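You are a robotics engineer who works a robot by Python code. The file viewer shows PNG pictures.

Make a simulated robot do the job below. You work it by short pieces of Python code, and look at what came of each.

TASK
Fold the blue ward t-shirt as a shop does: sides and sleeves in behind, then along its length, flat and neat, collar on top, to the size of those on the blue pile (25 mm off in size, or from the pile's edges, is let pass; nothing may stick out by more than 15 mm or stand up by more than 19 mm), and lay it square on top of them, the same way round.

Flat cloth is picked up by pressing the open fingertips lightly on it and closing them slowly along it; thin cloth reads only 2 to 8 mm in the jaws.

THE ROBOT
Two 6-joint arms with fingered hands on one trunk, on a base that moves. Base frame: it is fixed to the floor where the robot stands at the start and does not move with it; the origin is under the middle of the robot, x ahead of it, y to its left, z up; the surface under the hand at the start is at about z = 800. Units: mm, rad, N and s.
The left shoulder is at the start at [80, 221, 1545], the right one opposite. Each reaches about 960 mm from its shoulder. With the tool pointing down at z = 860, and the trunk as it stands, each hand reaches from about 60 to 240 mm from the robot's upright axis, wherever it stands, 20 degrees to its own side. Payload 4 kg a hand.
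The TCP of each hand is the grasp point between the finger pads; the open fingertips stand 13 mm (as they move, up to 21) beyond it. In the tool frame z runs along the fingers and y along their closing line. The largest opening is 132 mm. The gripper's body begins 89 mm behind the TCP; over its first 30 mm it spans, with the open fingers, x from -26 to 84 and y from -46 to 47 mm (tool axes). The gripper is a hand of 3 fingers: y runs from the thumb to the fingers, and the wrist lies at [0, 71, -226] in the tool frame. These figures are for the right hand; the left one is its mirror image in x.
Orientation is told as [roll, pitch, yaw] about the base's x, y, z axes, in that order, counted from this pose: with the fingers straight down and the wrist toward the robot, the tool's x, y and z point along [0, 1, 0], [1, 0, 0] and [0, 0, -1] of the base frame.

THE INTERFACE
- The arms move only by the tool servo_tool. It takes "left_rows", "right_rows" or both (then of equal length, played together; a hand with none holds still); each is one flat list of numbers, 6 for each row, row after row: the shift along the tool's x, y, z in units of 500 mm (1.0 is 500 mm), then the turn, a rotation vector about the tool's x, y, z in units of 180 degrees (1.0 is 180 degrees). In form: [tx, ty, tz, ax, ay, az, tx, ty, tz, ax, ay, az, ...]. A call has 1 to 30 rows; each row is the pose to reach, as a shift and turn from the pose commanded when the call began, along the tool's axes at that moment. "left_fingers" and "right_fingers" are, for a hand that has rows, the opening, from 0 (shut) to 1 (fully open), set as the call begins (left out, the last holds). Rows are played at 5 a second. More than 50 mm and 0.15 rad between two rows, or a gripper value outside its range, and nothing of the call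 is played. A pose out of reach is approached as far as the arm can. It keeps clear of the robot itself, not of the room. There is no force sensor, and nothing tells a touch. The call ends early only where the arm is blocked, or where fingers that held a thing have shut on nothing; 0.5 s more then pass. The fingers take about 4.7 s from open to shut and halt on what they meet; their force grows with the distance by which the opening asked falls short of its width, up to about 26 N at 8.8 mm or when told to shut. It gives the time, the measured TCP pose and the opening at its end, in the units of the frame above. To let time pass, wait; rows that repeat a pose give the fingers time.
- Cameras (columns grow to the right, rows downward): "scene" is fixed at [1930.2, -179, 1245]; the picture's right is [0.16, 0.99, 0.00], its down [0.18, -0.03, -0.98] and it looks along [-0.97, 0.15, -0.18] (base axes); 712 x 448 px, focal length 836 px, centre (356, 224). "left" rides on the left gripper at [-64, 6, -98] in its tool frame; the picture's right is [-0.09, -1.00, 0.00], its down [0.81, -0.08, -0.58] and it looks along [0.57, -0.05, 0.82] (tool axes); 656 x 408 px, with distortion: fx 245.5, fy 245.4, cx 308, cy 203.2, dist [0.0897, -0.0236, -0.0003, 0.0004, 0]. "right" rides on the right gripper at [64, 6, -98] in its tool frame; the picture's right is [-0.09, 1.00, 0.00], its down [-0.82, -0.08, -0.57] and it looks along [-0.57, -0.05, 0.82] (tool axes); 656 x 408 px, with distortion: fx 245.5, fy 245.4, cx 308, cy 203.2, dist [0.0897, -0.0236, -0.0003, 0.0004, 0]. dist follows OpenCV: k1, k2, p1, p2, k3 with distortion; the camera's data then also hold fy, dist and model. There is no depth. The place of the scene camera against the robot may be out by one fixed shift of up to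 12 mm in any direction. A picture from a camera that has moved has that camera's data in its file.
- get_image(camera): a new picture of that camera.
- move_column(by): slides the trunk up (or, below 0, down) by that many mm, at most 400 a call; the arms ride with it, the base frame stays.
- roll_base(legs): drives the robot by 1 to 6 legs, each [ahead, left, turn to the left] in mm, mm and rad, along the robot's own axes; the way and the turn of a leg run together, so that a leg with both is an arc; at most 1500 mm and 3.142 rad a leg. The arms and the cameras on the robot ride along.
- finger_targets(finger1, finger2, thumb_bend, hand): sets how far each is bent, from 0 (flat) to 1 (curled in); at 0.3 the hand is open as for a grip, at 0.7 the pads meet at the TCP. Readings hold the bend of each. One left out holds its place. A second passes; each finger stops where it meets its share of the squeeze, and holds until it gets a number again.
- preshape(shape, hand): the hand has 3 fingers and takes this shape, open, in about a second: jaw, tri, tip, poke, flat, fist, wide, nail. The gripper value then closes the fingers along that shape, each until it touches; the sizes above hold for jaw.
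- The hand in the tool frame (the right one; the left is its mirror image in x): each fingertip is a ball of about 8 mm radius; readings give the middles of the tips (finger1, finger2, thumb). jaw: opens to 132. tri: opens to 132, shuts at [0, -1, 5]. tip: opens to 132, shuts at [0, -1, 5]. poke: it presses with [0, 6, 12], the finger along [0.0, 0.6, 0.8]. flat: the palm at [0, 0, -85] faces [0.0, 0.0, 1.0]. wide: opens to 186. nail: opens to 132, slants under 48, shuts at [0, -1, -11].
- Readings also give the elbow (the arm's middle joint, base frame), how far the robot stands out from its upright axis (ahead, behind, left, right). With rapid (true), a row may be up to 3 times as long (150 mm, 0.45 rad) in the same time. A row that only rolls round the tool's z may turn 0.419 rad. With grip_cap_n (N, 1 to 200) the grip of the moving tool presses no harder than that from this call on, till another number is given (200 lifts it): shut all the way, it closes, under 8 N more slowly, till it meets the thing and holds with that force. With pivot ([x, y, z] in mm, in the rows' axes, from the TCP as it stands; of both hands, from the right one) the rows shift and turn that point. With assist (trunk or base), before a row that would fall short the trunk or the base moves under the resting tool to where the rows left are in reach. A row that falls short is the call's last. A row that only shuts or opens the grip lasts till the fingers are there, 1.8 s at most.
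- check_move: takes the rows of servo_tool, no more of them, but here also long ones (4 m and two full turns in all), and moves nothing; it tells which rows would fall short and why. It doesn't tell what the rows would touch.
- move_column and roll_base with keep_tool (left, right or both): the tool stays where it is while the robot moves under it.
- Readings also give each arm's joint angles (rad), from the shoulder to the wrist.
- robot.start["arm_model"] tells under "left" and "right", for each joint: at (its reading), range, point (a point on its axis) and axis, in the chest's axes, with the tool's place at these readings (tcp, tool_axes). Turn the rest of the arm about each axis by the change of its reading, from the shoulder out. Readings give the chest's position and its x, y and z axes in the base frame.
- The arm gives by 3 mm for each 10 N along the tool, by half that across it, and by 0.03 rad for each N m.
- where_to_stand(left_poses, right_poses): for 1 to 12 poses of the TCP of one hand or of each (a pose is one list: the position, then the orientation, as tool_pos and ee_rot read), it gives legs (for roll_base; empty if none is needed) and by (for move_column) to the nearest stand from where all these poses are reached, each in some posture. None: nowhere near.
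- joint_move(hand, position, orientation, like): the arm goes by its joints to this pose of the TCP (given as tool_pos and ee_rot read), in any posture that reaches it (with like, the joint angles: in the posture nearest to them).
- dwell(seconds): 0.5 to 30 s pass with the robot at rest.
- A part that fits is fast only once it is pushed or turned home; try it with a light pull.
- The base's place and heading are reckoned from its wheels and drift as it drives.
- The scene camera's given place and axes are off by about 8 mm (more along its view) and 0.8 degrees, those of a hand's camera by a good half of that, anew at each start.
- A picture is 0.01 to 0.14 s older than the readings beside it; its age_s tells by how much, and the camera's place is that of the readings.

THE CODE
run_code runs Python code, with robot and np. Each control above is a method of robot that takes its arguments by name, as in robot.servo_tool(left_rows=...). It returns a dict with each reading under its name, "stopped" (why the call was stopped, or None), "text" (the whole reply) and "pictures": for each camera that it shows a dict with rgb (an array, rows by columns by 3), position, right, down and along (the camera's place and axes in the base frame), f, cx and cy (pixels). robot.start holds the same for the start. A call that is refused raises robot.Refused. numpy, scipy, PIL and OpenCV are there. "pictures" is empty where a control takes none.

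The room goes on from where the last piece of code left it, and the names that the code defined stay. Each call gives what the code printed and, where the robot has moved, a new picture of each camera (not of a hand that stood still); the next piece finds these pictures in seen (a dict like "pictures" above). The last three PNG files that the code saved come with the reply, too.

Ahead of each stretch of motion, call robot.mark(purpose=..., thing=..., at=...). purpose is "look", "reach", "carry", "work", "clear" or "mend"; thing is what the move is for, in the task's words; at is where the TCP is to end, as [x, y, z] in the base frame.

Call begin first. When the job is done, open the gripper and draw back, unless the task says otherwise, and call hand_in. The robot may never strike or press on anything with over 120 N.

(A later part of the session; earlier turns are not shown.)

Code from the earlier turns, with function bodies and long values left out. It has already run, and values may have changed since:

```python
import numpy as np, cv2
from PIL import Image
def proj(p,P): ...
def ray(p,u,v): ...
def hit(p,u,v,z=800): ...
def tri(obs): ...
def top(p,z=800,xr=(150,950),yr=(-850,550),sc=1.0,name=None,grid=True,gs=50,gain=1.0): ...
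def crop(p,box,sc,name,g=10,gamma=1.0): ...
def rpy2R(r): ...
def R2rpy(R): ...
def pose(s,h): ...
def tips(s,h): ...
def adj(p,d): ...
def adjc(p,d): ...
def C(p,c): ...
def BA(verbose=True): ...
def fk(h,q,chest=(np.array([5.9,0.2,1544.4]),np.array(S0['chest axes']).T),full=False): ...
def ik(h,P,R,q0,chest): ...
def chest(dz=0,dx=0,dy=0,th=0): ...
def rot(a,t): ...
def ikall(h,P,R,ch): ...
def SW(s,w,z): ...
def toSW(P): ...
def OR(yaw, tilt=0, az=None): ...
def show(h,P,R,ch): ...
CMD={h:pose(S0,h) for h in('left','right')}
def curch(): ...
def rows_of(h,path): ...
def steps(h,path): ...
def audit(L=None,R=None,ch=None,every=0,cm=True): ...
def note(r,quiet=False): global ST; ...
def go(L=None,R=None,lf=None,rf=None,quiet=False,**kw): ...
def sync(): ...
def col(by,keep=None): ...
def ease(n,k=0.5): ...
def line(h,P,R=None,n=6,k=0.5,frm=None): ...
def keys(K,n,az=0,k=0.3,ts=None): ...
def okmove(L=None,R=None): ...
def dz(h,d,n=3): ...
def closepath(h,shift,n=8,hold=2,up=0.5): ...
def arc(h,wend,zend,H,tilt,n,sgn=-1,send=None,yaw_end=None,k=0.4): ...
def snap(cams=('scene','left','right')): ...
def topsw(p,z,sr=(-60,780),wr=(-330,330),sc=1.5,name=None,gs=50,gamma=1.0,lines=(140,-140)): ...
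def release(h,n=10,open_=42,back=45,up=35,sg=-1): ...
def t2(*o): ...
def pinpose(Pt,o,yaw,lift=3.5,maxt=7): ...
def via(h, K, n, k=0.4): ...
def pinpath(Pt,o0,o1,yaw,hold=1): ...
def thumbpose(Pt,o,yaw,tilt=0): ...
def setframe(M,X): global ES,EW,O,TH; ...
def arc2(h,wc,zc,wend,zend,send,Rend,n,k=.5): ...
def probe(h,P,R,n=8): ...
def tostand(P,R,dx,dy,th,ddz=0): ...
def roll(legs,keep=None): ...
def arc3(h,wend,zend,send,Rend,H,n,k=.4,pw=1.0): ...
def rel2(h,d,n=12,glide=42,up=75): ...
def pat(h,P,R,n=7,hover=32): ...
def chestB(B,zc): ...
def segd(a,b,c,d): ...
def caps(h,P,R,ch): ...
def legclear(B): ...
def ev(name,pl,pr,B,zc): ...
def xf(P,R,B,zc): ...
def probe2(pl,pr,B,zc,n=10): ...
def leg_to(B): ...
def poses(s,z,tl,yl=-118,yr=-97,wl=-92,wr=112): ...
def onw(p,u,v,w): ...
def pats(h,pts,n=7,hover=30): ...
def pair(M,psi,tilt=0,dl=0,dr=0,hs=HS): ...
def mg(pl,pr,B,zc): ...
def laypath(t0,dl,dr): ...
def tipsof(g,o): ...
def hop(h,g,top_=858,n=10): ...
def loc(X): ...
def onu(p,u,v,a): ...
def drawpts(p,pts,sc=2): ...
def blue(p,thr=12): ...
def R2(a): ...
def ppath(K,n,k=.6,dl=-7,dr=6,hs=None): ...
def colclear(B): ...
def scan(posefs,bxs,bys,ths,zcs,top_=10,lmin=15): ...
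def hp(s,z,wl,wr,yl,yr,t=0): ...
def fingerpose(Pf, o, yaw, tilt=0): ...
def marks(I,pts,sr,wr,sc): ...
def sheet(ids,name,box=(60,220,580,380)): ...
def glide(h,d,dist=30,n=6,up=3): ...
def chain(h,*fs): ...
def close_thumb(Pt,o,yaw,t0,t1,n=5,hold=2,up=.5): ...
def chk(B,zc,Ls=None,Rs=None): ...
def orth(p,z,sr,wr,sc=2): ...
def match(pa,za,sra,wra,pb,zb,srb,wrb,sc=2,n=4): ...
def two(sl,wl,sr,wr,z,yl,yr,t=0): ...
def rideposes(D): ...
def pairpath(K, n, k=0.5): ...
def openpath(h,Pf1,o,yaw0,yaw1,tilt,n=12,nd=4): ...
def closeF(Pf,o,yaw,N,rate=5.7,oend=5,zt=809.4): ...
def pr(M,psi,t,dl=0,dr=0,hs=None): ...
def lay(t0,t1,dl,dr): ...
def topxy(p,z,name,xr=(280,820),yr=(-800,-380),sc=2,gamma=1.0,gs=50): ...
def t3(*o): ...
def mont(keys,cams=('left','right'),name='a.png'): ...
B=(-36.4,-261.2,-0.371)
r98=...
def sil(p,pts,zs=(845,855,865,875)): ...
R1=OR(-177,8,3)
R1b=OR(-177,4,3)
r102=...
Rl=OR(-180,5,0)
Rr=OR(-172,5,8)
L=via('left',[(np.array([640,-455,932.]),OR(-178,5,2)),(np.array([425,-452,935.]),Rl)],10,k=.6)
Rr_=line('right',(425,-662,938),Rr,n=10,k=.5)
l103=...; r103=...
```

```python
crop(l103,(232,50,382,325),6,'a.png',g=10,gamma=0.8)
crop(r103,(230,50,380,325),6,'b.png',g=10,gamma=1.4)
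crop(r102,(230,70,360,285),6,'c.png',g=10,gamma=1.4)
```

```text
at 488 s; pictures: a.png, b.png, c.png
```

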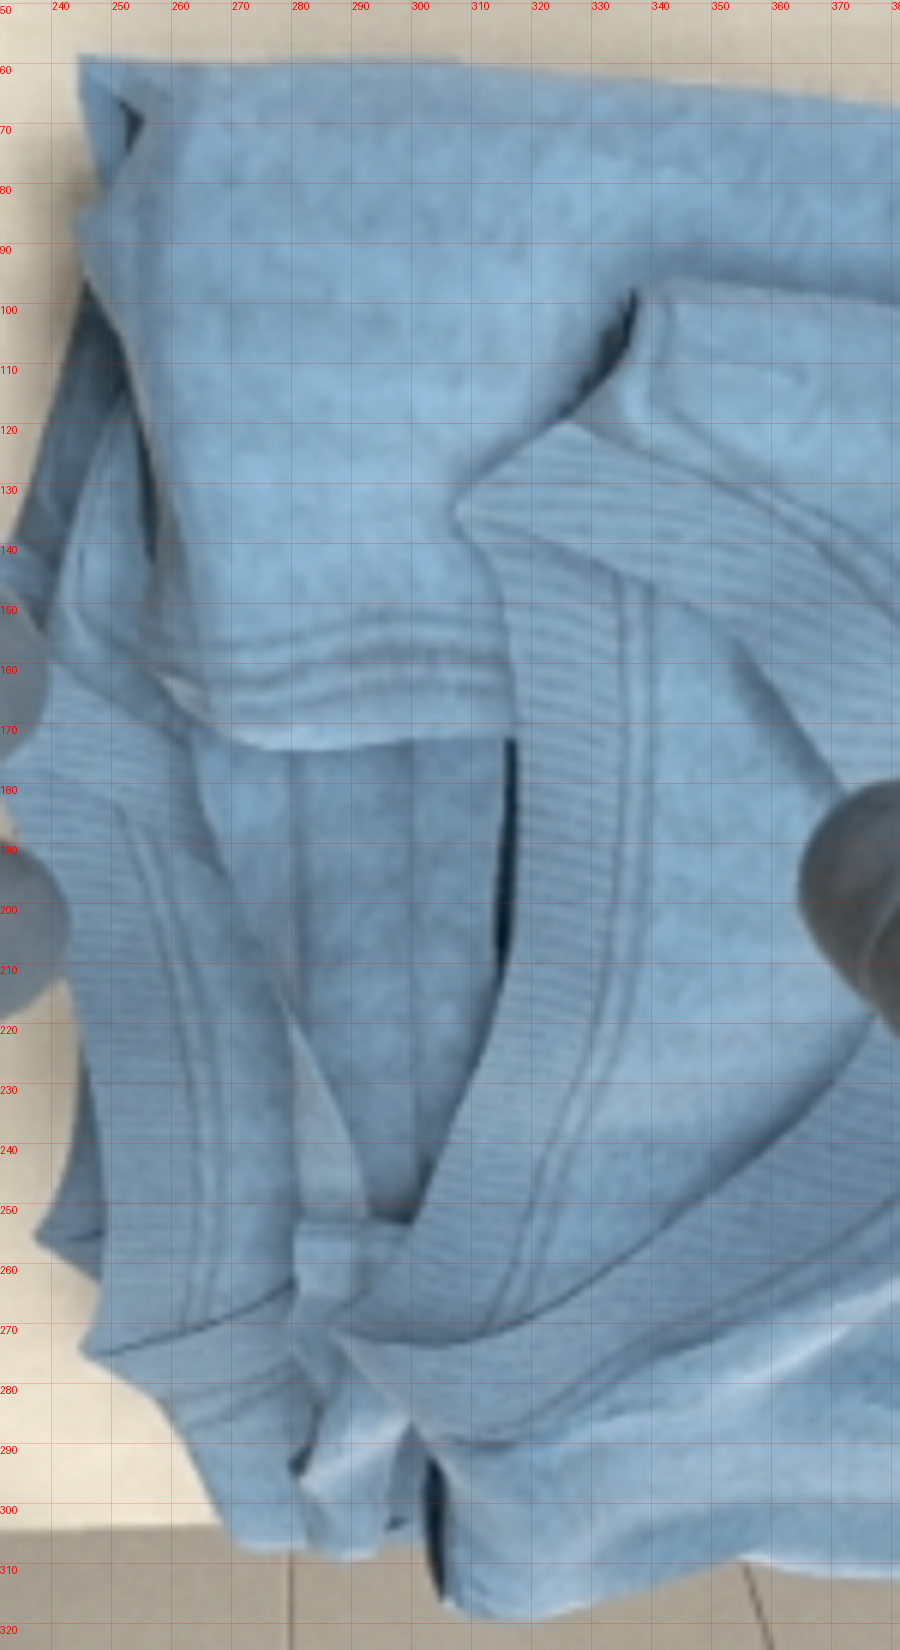

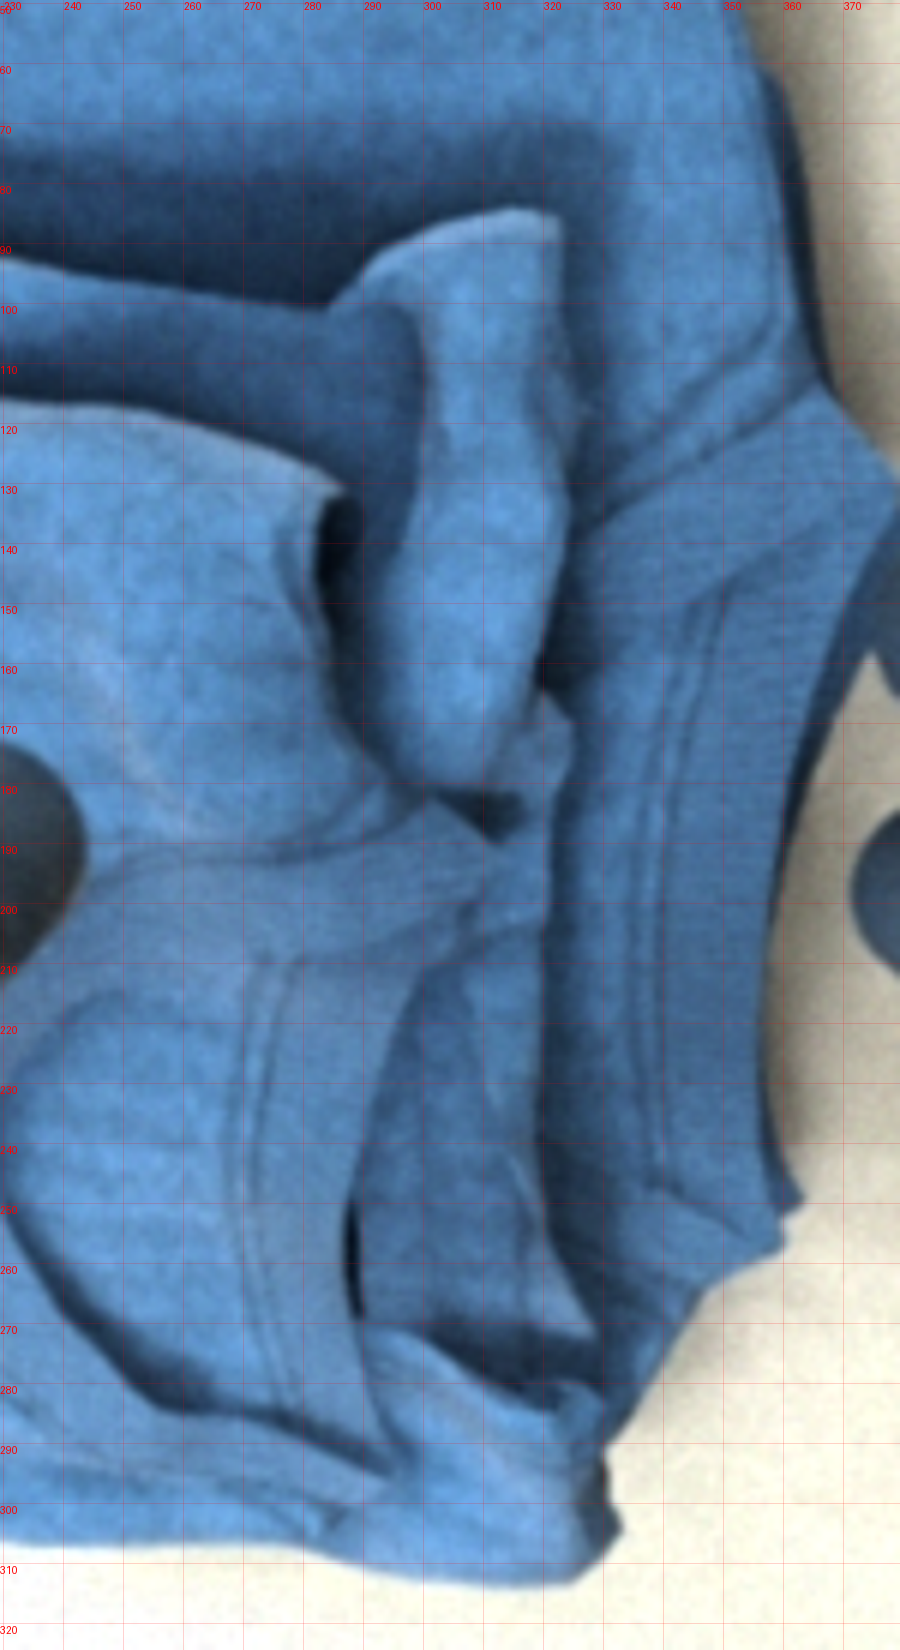

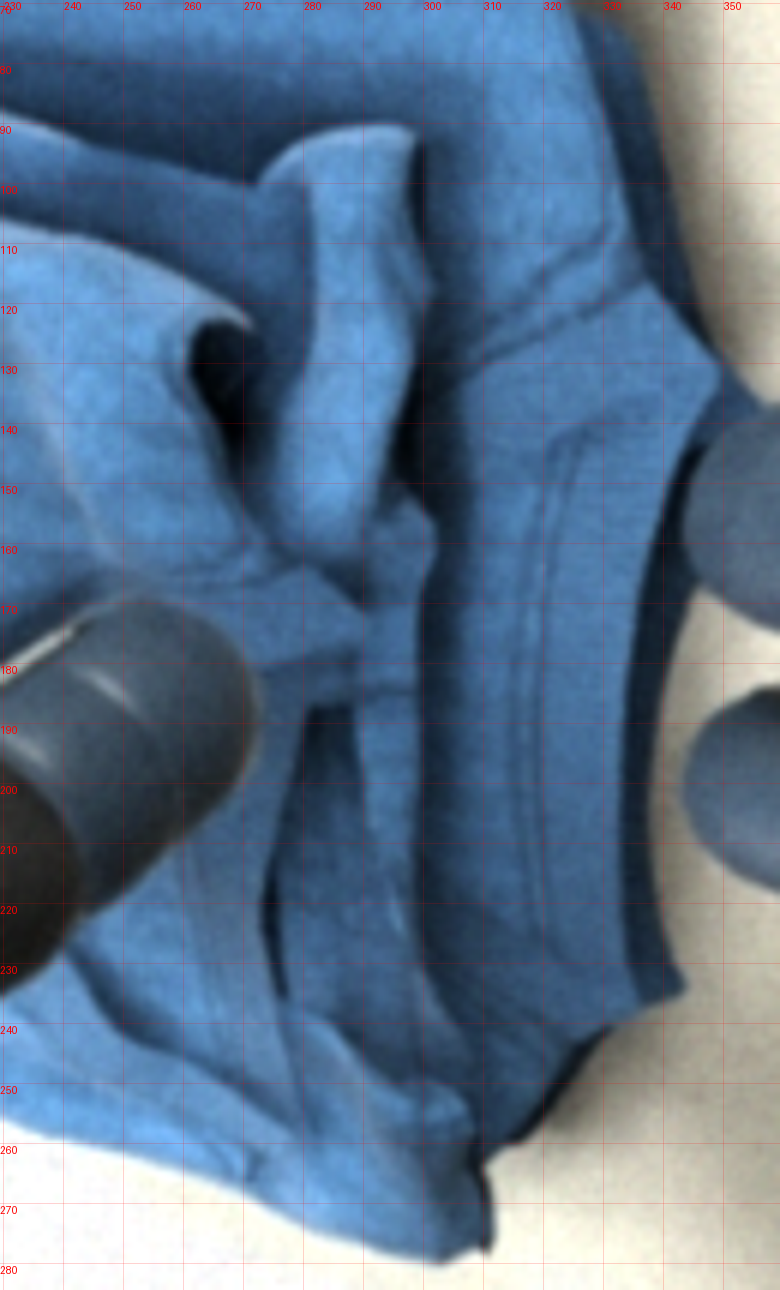

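```python
print('Ltip',t3((l103,307,134),(r103,295,298)))
print('Lsh',t3((l103,338,98),(r103,283,305)))
print('Rtip',t3((l103,288,271),(r103,311,195),(r102,290,175)))
print('R band corner',t3((l103,299,286),(r103,301,182),(r102,280,164)))
print('Rsh top',t3((l103,305,316),(r103,282,140),(r102,261,127)))
print('Rsh corner',t3((r103,287,131),(r102,271,124)))
print('R hem corner',t3((r103,322,86),(r102,299,92)), t3((l103,283,307),(r103,322,86)))
print('R hem bump',t3((l103,282,296),(r103,324,133)))
print('R hem notch',t3((r103,285,101),(r102,272,101)))
print('L hem corner',t3((l103,244.5,59),(r103,333,304)), t3((l103,244,87),(r103,333,304)))
print('L flap',t3((l103,316,172),(r103,289,270)),t3((l103,275,174),(r103,318,284)))
print('pile tipR',t3((l103,245,274),(r103,380,130)),'pile low tipR',hit(l103,237,255,808))
print('pile tipL',hit(r103,360,257,825),hit(r103,363,250,810))
print('pile band cornerR',t3((l103,258,283),(r103,366,114)))
print('back neck',t3((l103,315,212),(r103,288,251)))
print('R flap seam',t3((l103,281,253),(r103,319,203)))
```

```text
Ltip ([435.3, -450.2, 854.2], [[1.7, 0.2], [1.0, -0.0]])
Lsh ([453.2, -425.3, 850.0], [[-1.0, -0.1], [-0.5, 0.0]])
Rtip ([425.4, -604.2, 853.2], [[-1.4, -0.4], [-0.4, -0.2], [-1.1, -0.1]])
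R band corner ([435.6, -619.9, 860.3], [[-3.7, -0.9], [-2.3, 0.6], [-2.1, -0.8]])
Rsh top ([447.7, -660.2, 872.1], [[-1.0, -0.2], [-1.4, -0.6], [-0.3, 0.4]])
Rsh corner ([446.1, -659.0, 853.7], [[0.1, 1.1], [0.0, -0.8]])
R hem corner ([422.9, -688.7, 839.6], [[0.0, 0.3], [-0.0, -0.2]]) ([423.7, -689.3, 842.2], [[-0.6, -0.0], [-1.2, -0.1]])
R hem bump ([420.4, -658.1, 847.3], [[-1.5, 0.0], [-2.5, -0.1]])
R hem notch ([448.7, -678.0, 845.2], [[0.1, 0.7], [-0.0, -0.5]])
L hem corner ([387.6, -410.2, 830.7], [[-3.0, -0.2], [-1.4, -0.3]]) ([388.2, -425.4, 840.5], [[-1.5, -0.1], [-0.8, -0.2]])
L flap ([446.1, -487.1, 843.0], [[-0.1, -0.0], [-0.1, -0.0]]) ([410.7, -483.6, 855.6], [[-0.5, -0.0], [-0.3, -0.1]])
pile tipR ([372.8, -653.5, 817.4], [[-1.5, 0.3], [-2.2, -0.2]]) pile low tipR [ 364.923 -627.995  808.   ]
pile tipL [ 362.804 -502.118  825.   ] [ 357.31  -499.164  810.   ]
pile band cornerR ([388.5, -667.0, 821.5], [[-2.0, 0.3], [-3.3, -0.3]])
back neck ([447.5, -525.8, 849.4], [[-1.3, -0.2], [-1.2, 0.0]])
R flap seam ([418.1, -588.4, 842.4], [[-0.6, -0.0], [-0.7, -0.1]])
at 488 s; pictures: none, as the robot has not moved
```

```python
g=thumbpose((440,-676,840.5),28,-178,-7)
print(g[0], g[0]+g[1]@np.array([0,22,5.2]))
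Rr_=via('right',[(g[0]+[0,0,30],g[1]),g],8,k=.8)
if okmove(R=Rr_):
    robot.mark(purpose='reach',thing='right hem corner of the folded t-shirt',at=g[0].round().tolist())
    go(R=Rr_,rf=28)
    P104=snap();l104=C(P104['left'],'left');r104=C(P104['right'],'right')
    crop(r104,(200,60,440,280),5,'a.png',g=0,gamma=1.2)
    crop(l104,(230,220,370,340),8,'b.png',g=0,gamma=0.9)
```

```text
[ 416.674 -676.815  841.866] [ 395.484 -677.555  834.023]
t 490.1 stopped None chest [-35.1, -263.0, 1373.3] base [-36.4, -261.2, -0.371]
  left [ 425.5 -451.   933.8] err [ 0.5  1.  -1.2] [-0.002  0.001 -0.002] w 59.5 tips [[39.0, 5.8], [37.3, 5.2], [-38.7, 4.1]] low [916.6 917.4 925. ]
  right [ 417.2 -676.7  840.9] err [ 0.5  0.1 -1. ] [-0.004 -0.004  0.005] w 28.3 tips [[21.5, 5.2], [22.2, 5.0], [-22.1, 4.2]] low [825.1 825.1 831.5]
at 490 s; pictures: scene, right, a.png, b.png
```

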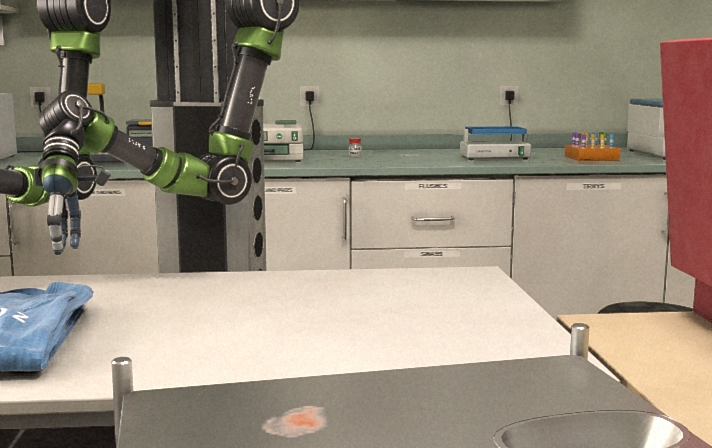

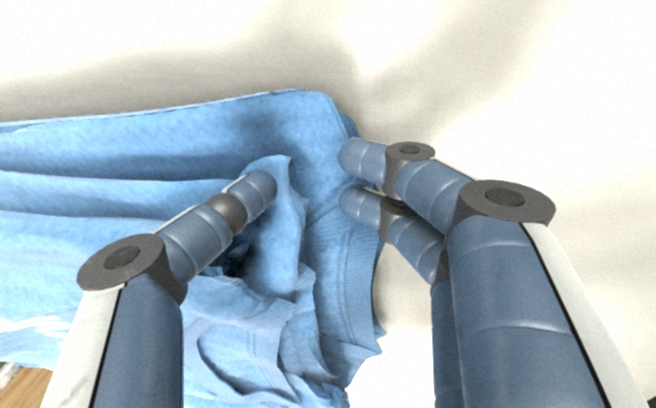

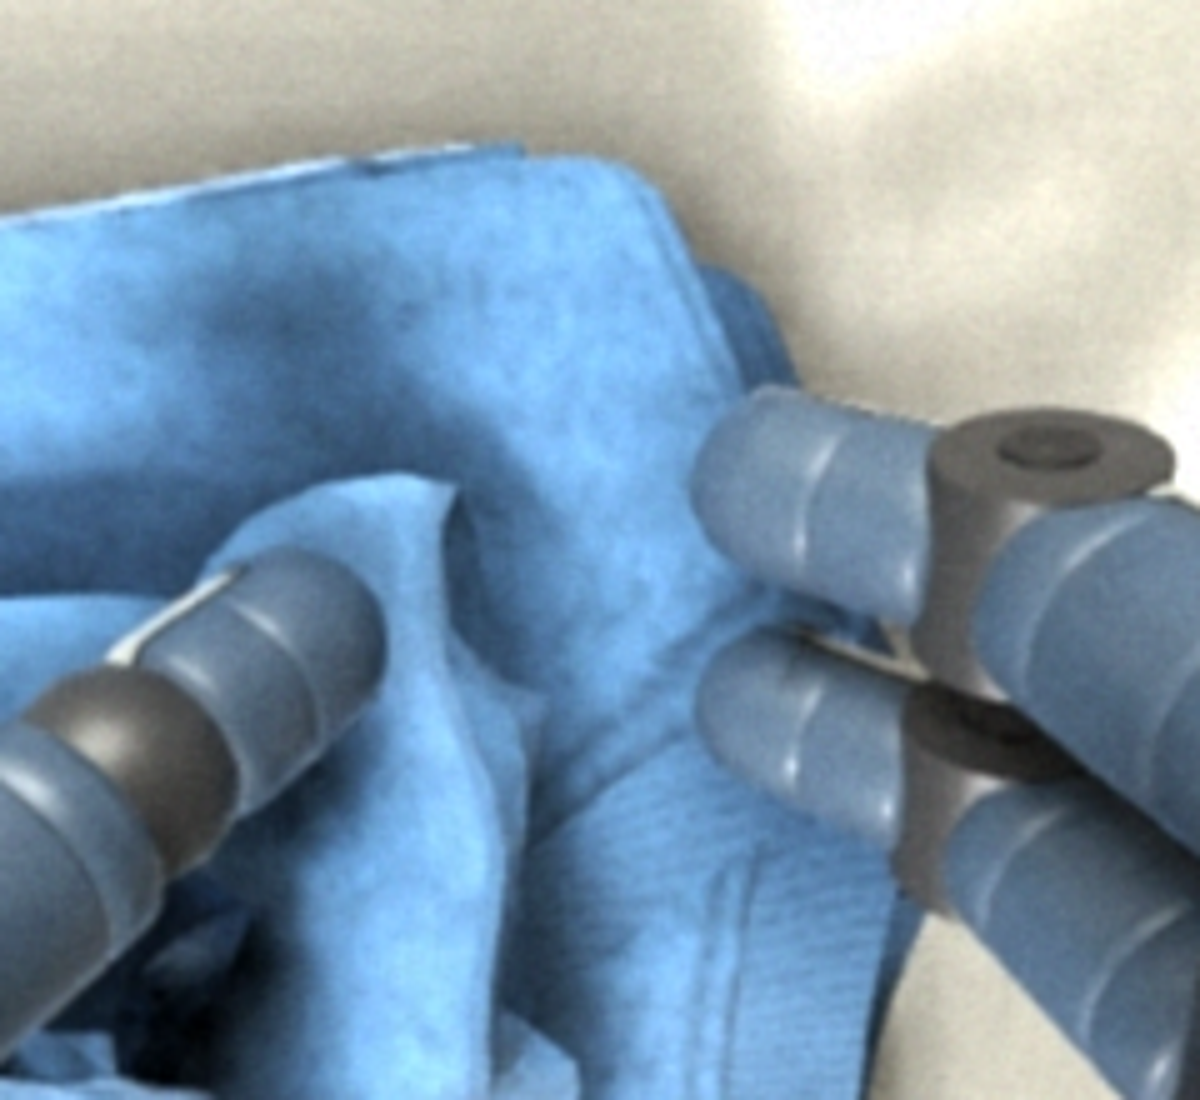

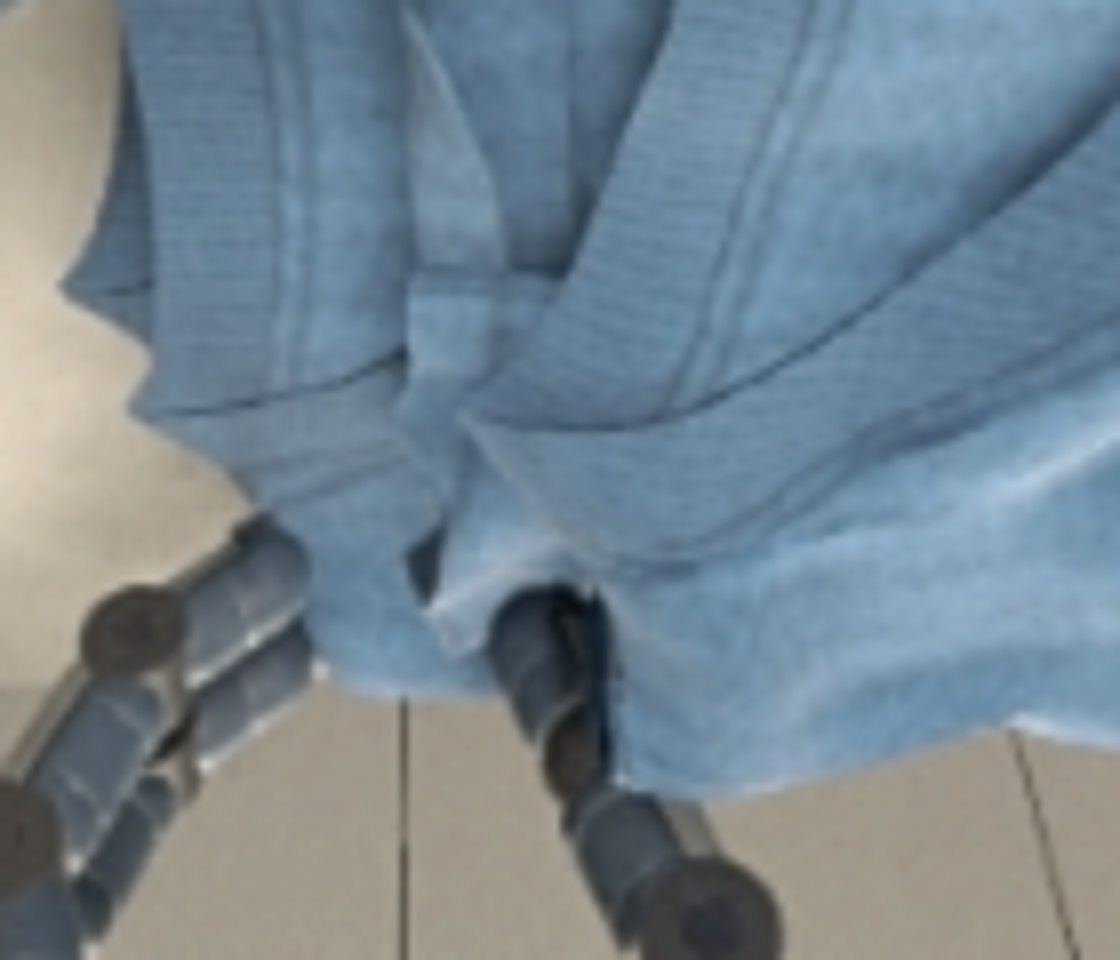

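```python
robot.mark(purpose='work',thing='right hem corner of the folded t-shirt (square it on the pile)',at=[412,-700,850])
Rr_=chain('right',lambda:closepath('right',-12,n=5,hold=2,up=2.0),lambda:line('right',CMD['right'][0]+[-4,-3,9],n=3,k=.5))
if okmove(R=Rr_):
    go(R=Rr_,rf=0)
    P105=snap();l105=C(P105['left'],'left');r105=C(P105['right'],'right')
    crop(r105,(200,60,440,280),5,'a.png',g=0,gamma=1.2)
    crop(l105,(230,220,370,340),8,'b.png',g=0,gamma=0.9)
```

```text
t 492.5 stopped None chest [-34.9, -263.1, 1373.3] base [-36.4, -261.2, -0.371]
  left [ 425.5 -451.   933.8] err [ 0.5  1.  -1.2] [-0.002  0.001 -0.002] w 59.5 tips [[39.0, 5.8], [37.3, 5.2], [-38.7, 4.1]] low [916.6 917.4 925. ]
  right [ 424.5 -679.6  851.6] err [-0.1 -0.2 -1.3] [-0.004 -0.004  0.005] w 0.0 tips [[-1.3, 3.8], [7.0, 5.8], [-4.0, 4.6]] low [840.  836.9 839.5]
at 493 s; pictures: scene, right, a.png, b.png
```

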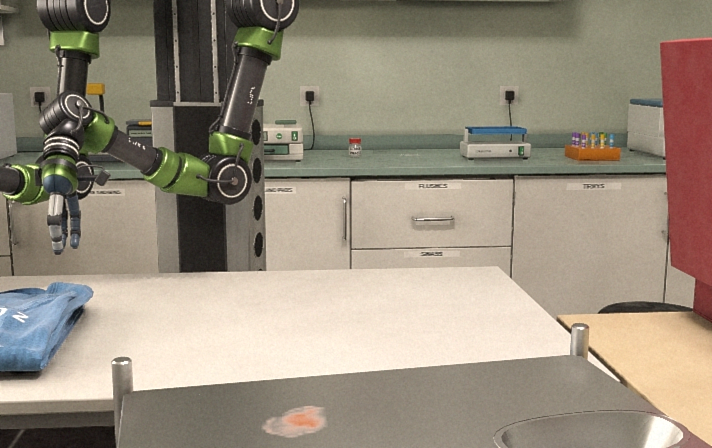

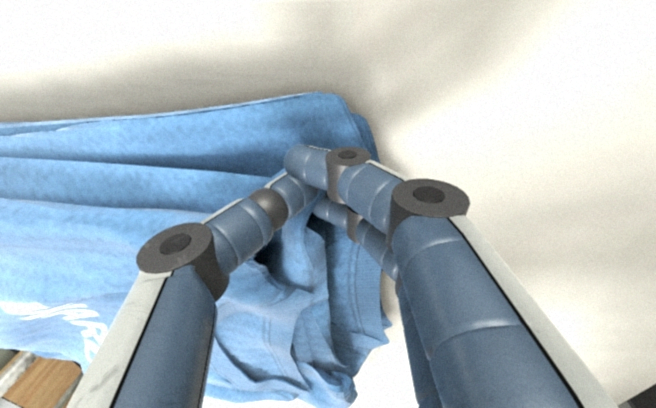

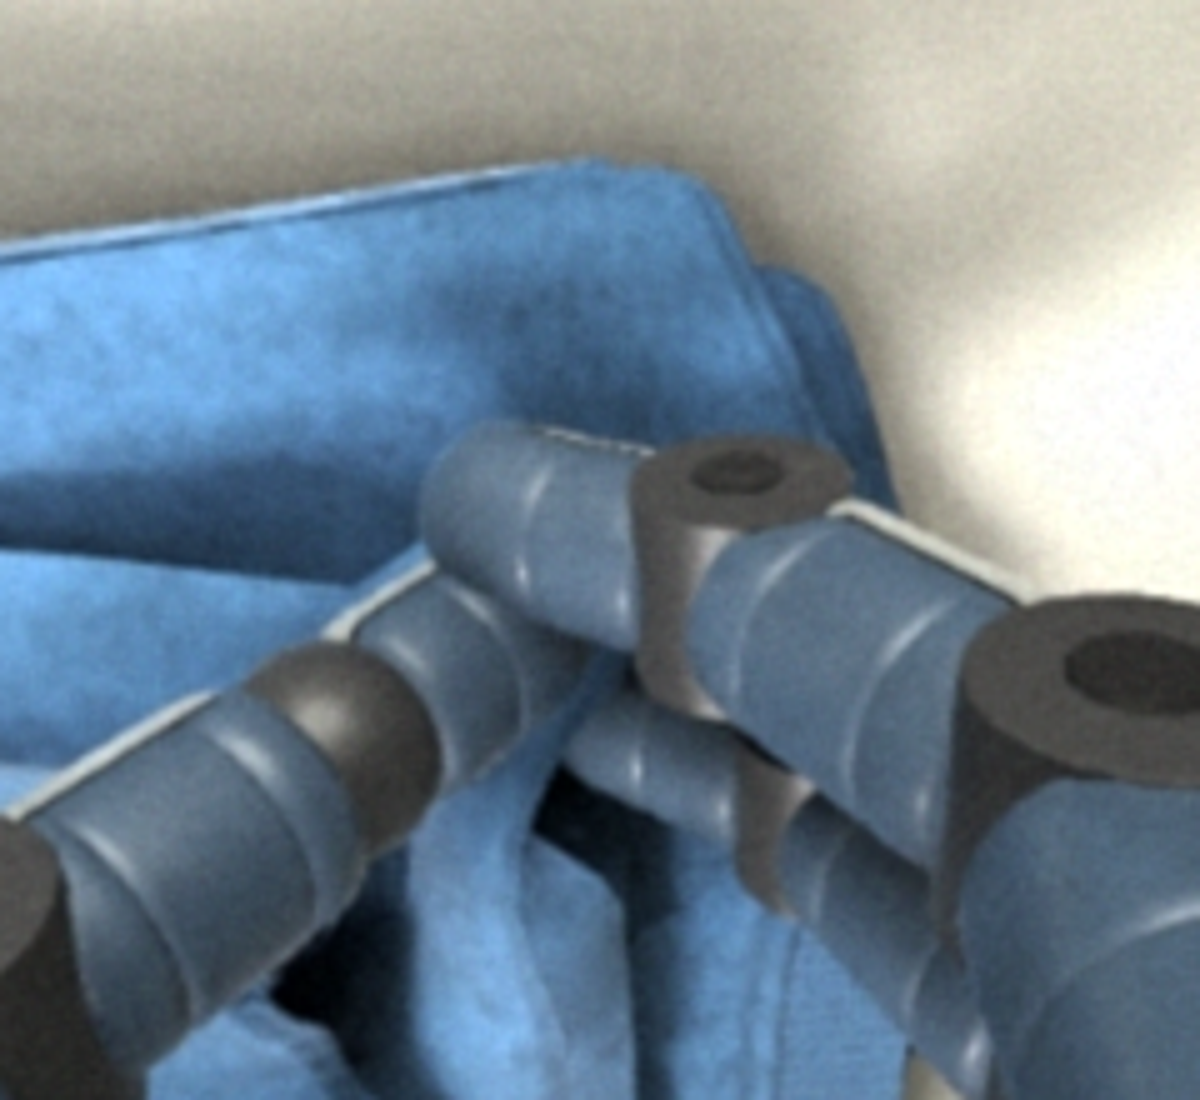

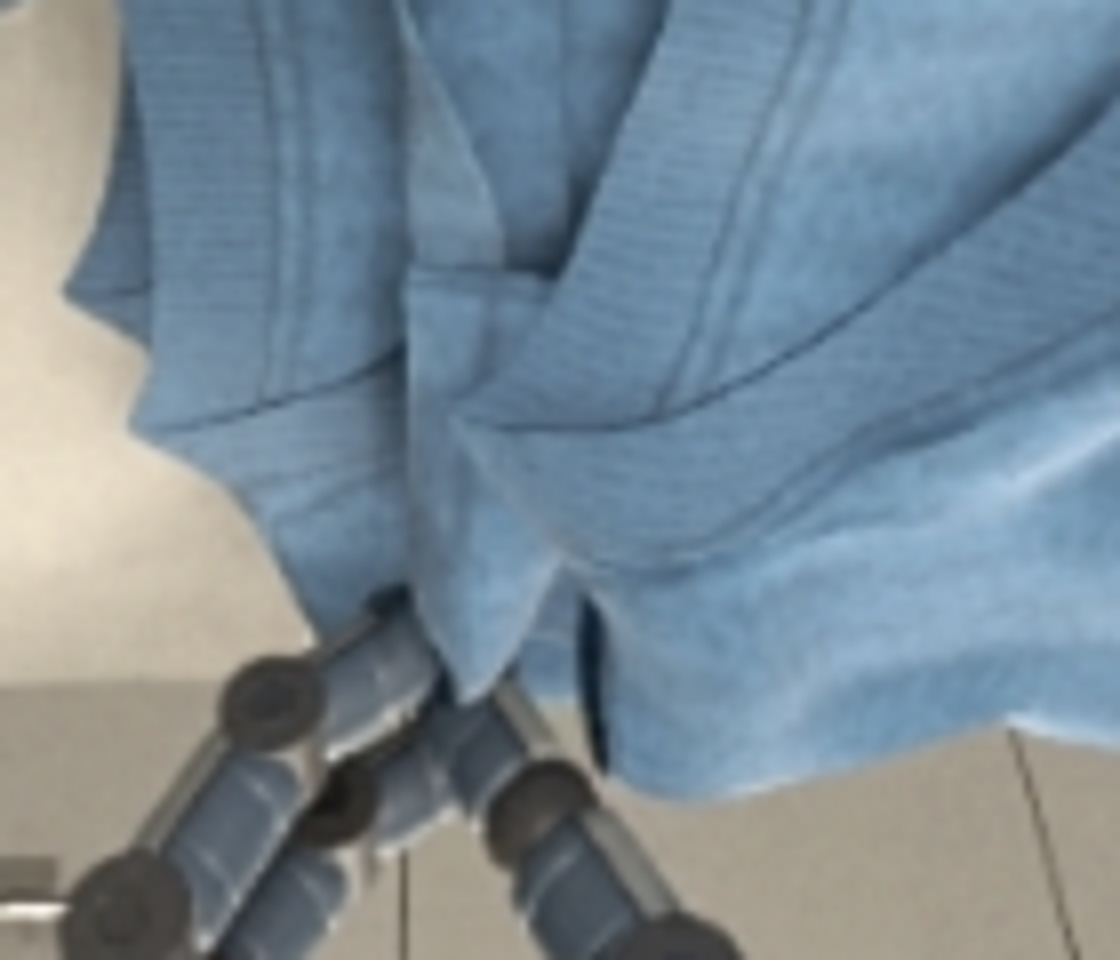

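```python
Rr_=line('right',(406,-704,853),n=6,k=.6)
if okmove(R=Rr_):
    go(R=Rr_)
    P106=snap();l106=C(P106['left'],'left');r106=C(P106['right'],'right')
    a=topxy(l103,845,None,xr=(330,760),yr=(-740,-390),sc=2);b=topxy(l106,845,None,xr=(330,760),yr=(-740,-390),sc=2)
    I=Image.new('RGB',(a.width*2,a.height));I.paste(a,(0,0));I.paste(b,(a.width,0));I.save('a.png')
    crop(P106['scene'],(0,265,110,380),8,'c.png',g=10,gamma=0.8)
```

```text
t 495.0 stopped None chest [-34.8, -263.1, 1373.3] base [-36.4, -261.2, -0.371]
  left [ 425.6 -451.   933.8] err [ 0.6  1.  -1.2] [-0.002  0.001 -0.002] w 59.5 tips [[39.0, 5.8], [37.3, 5.2], [-38.7, 4.1]] low [916.6 917.4 925. ]
  right [ 406.1 -705.1  852.2] err [ 0.1 -1.1 -0.8] [-0.002 -0.004  0.005] w 0.0 tips [[-1.3, 3.8], [7.0, 5.8], [-4.0, 4.6]] low [840.6 837.5 840.1]
at 495 s; pictures: scene, right, a.png, c.png
```

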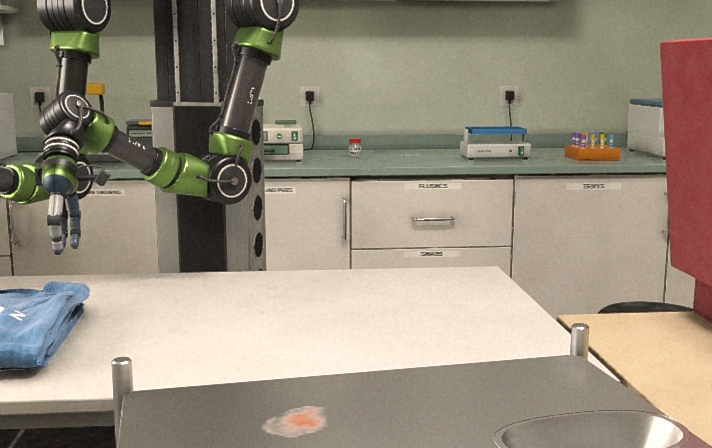

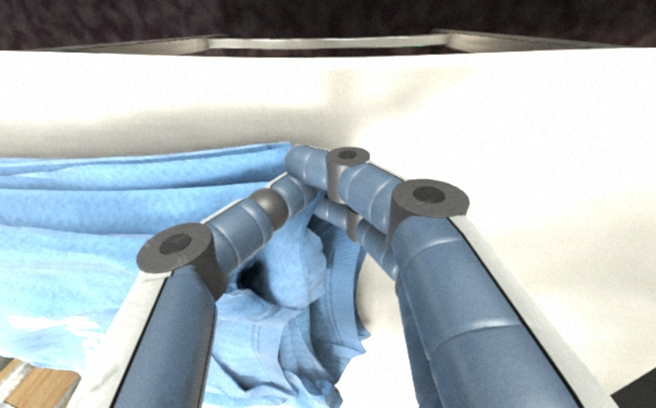

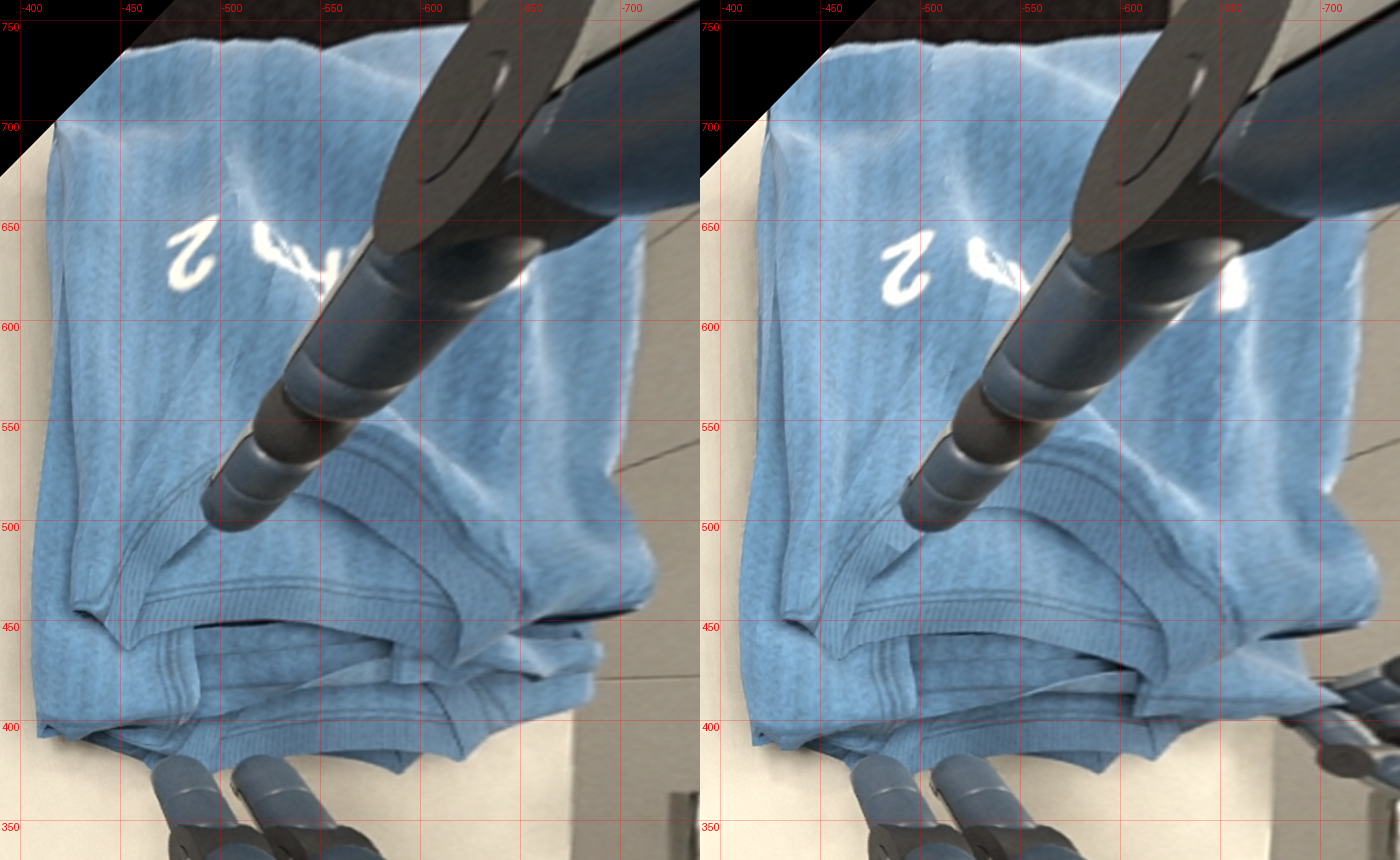

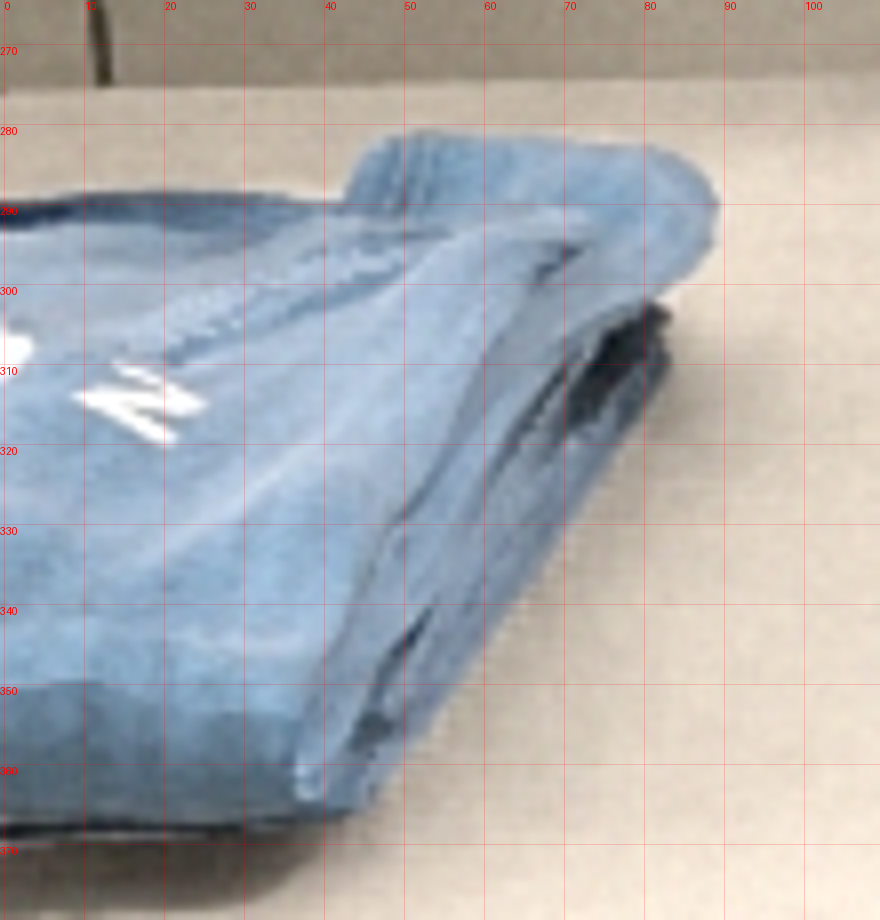

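```python
crop(l106,(215,50,365,230),7,'a.png',g=10,gamma=0.8)
crop(r106,(215,290,375,408),7,'b.png',g=10,gamma=1.6)
for uv in [(268,180),(275,184),(310,182),(258,160),(252,125)]:
    print(uv,[hit(l106,*uv,z)[:2].round().tolist() for z in (835,845,856)])
```

```text
(268, 180) [[405.0, -501.0], [405.0, -495.0], [406.0, -489.0]]
(275, 184) [[411.0, -505.0], [411.0, -499.0], [411.0, -492.0]]
(310, 182) [[443.0, -502.0], [442.0, -496.0], [440.0, -489.0]]
(258, 160) [[396.0, -482.0], [397.0, -477.0], [398.0, -472.0]]
(252, 125) [[393.0, -452.0], [394.0, -449.0], [395.0, -445.0]]
at 495 s; pictures: a.png, b.png
```

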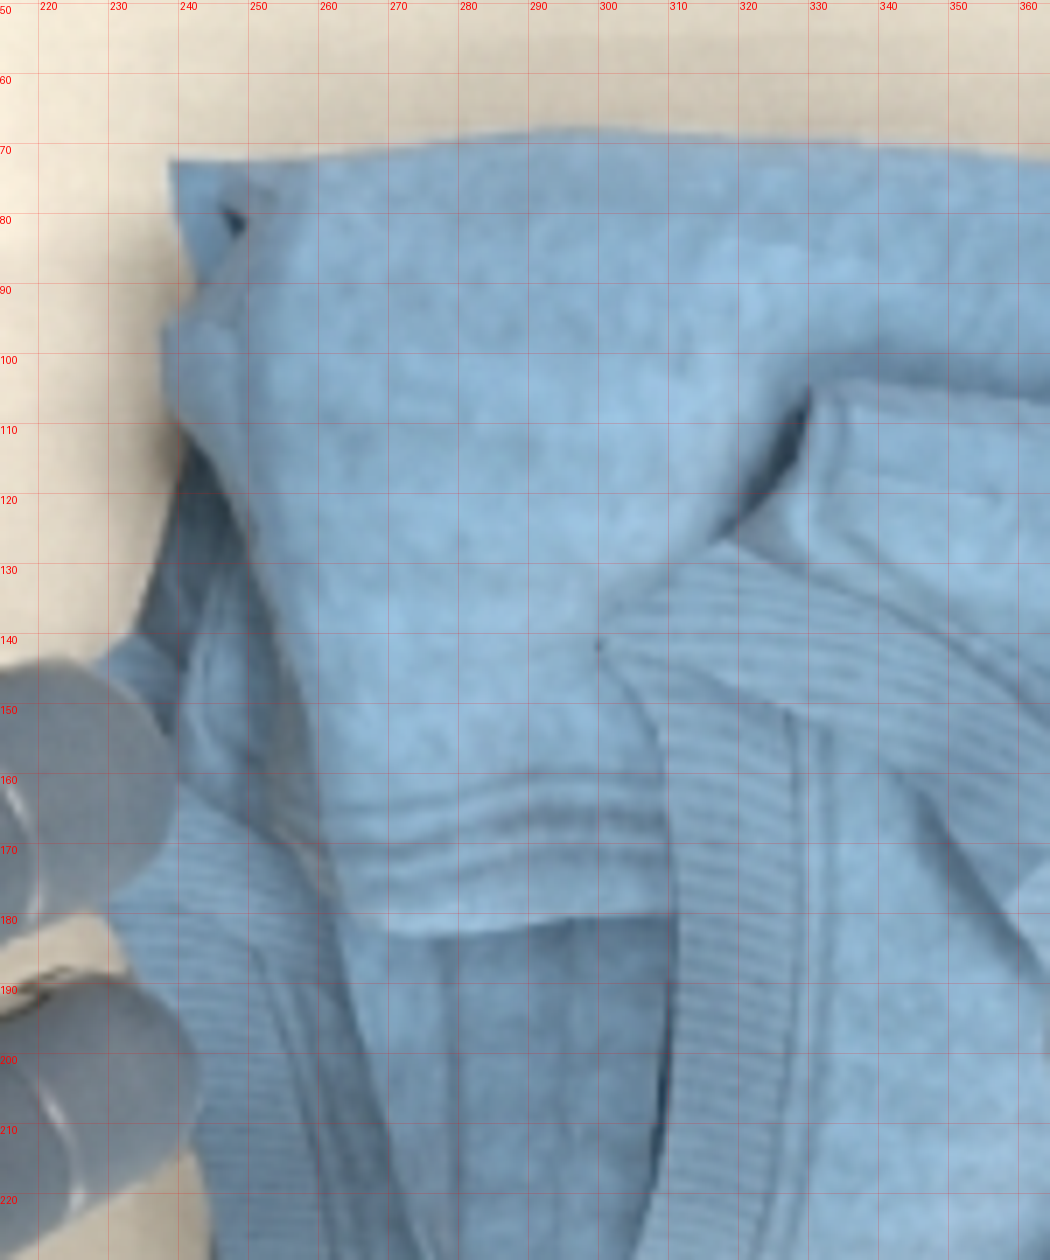

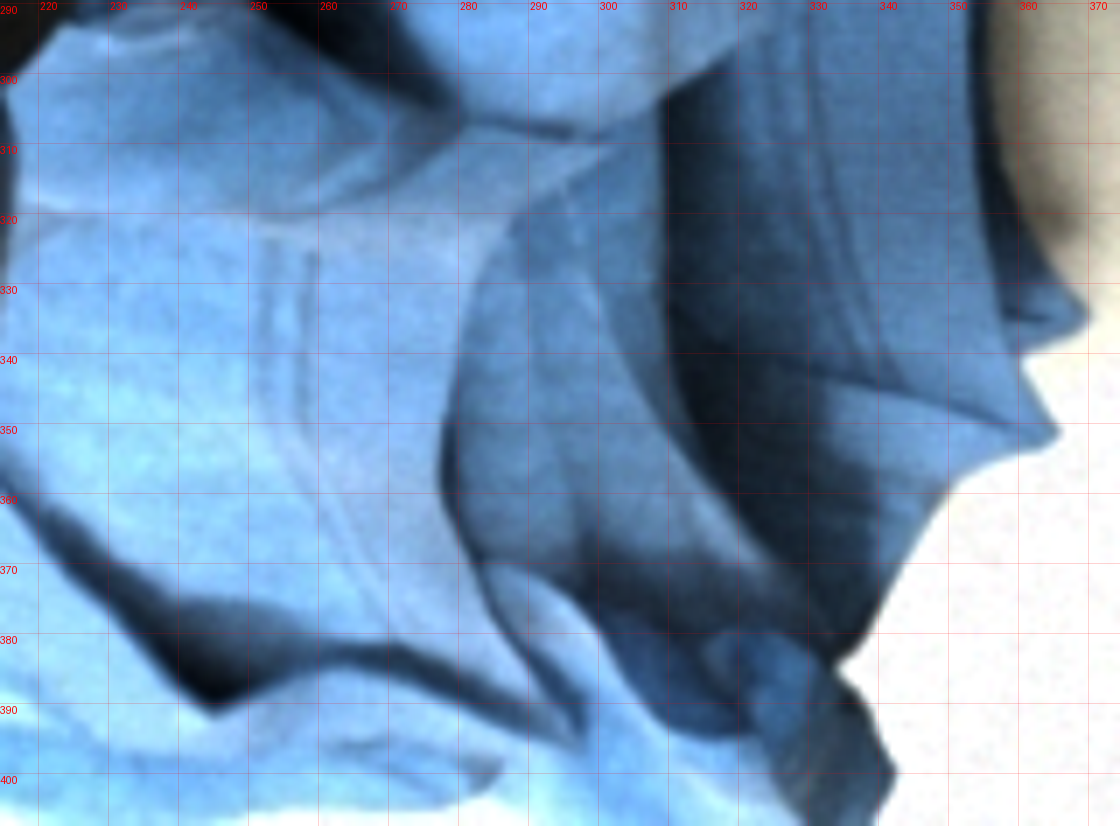

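```python
Rg=OR(-178,0)
L=via('left',[(np.array([402.5,-473,884]),Rg),(np.array([401.5,-474,855.5]),Rg)],7,k=.8)
if okmove(L=L):
    robot.mark(purpose='reach',thing='left flap at the hem of the folded t-shirt',at=[401,-474,855])
    go(L=L,lf=32)
    P107=snap();l107=C(P107['left'],'left');r107=C(P107['right'],'right')
    crop(l107,(190,40,430,260),5,'a.png',g=0,gamma=0.85)
    crop(r107,(230,320,400,408),7,'b.png',g=0,gamma=1.6)
```

```text
t 496.8 stopped None chest [-34.9, -263.1, 1373.3] base [-36.4, -261.2, -0.371]
  left [ 401.9 -472.9  854.5] err [ 0.4  1.1 -1. ] [ 0.    -0.002 -0.003] w 32.8 tips [[24.4, 5.2], [24.4, 4.8], [-25.1, 4.4]] low [841.3 841.7 842.2]
  right [ 406.  -704.9  852.2] err [ 0.  -0.9 -0.8] [-0.004 -0.004  0.005] w 0.0 tips [[-1.3, 3.8], [7.0, 5.8], [-4.0, 4.6]] low [840.6 837.5 840.1]
at 499 s; pictures: scene, left, a.png, b.png
```

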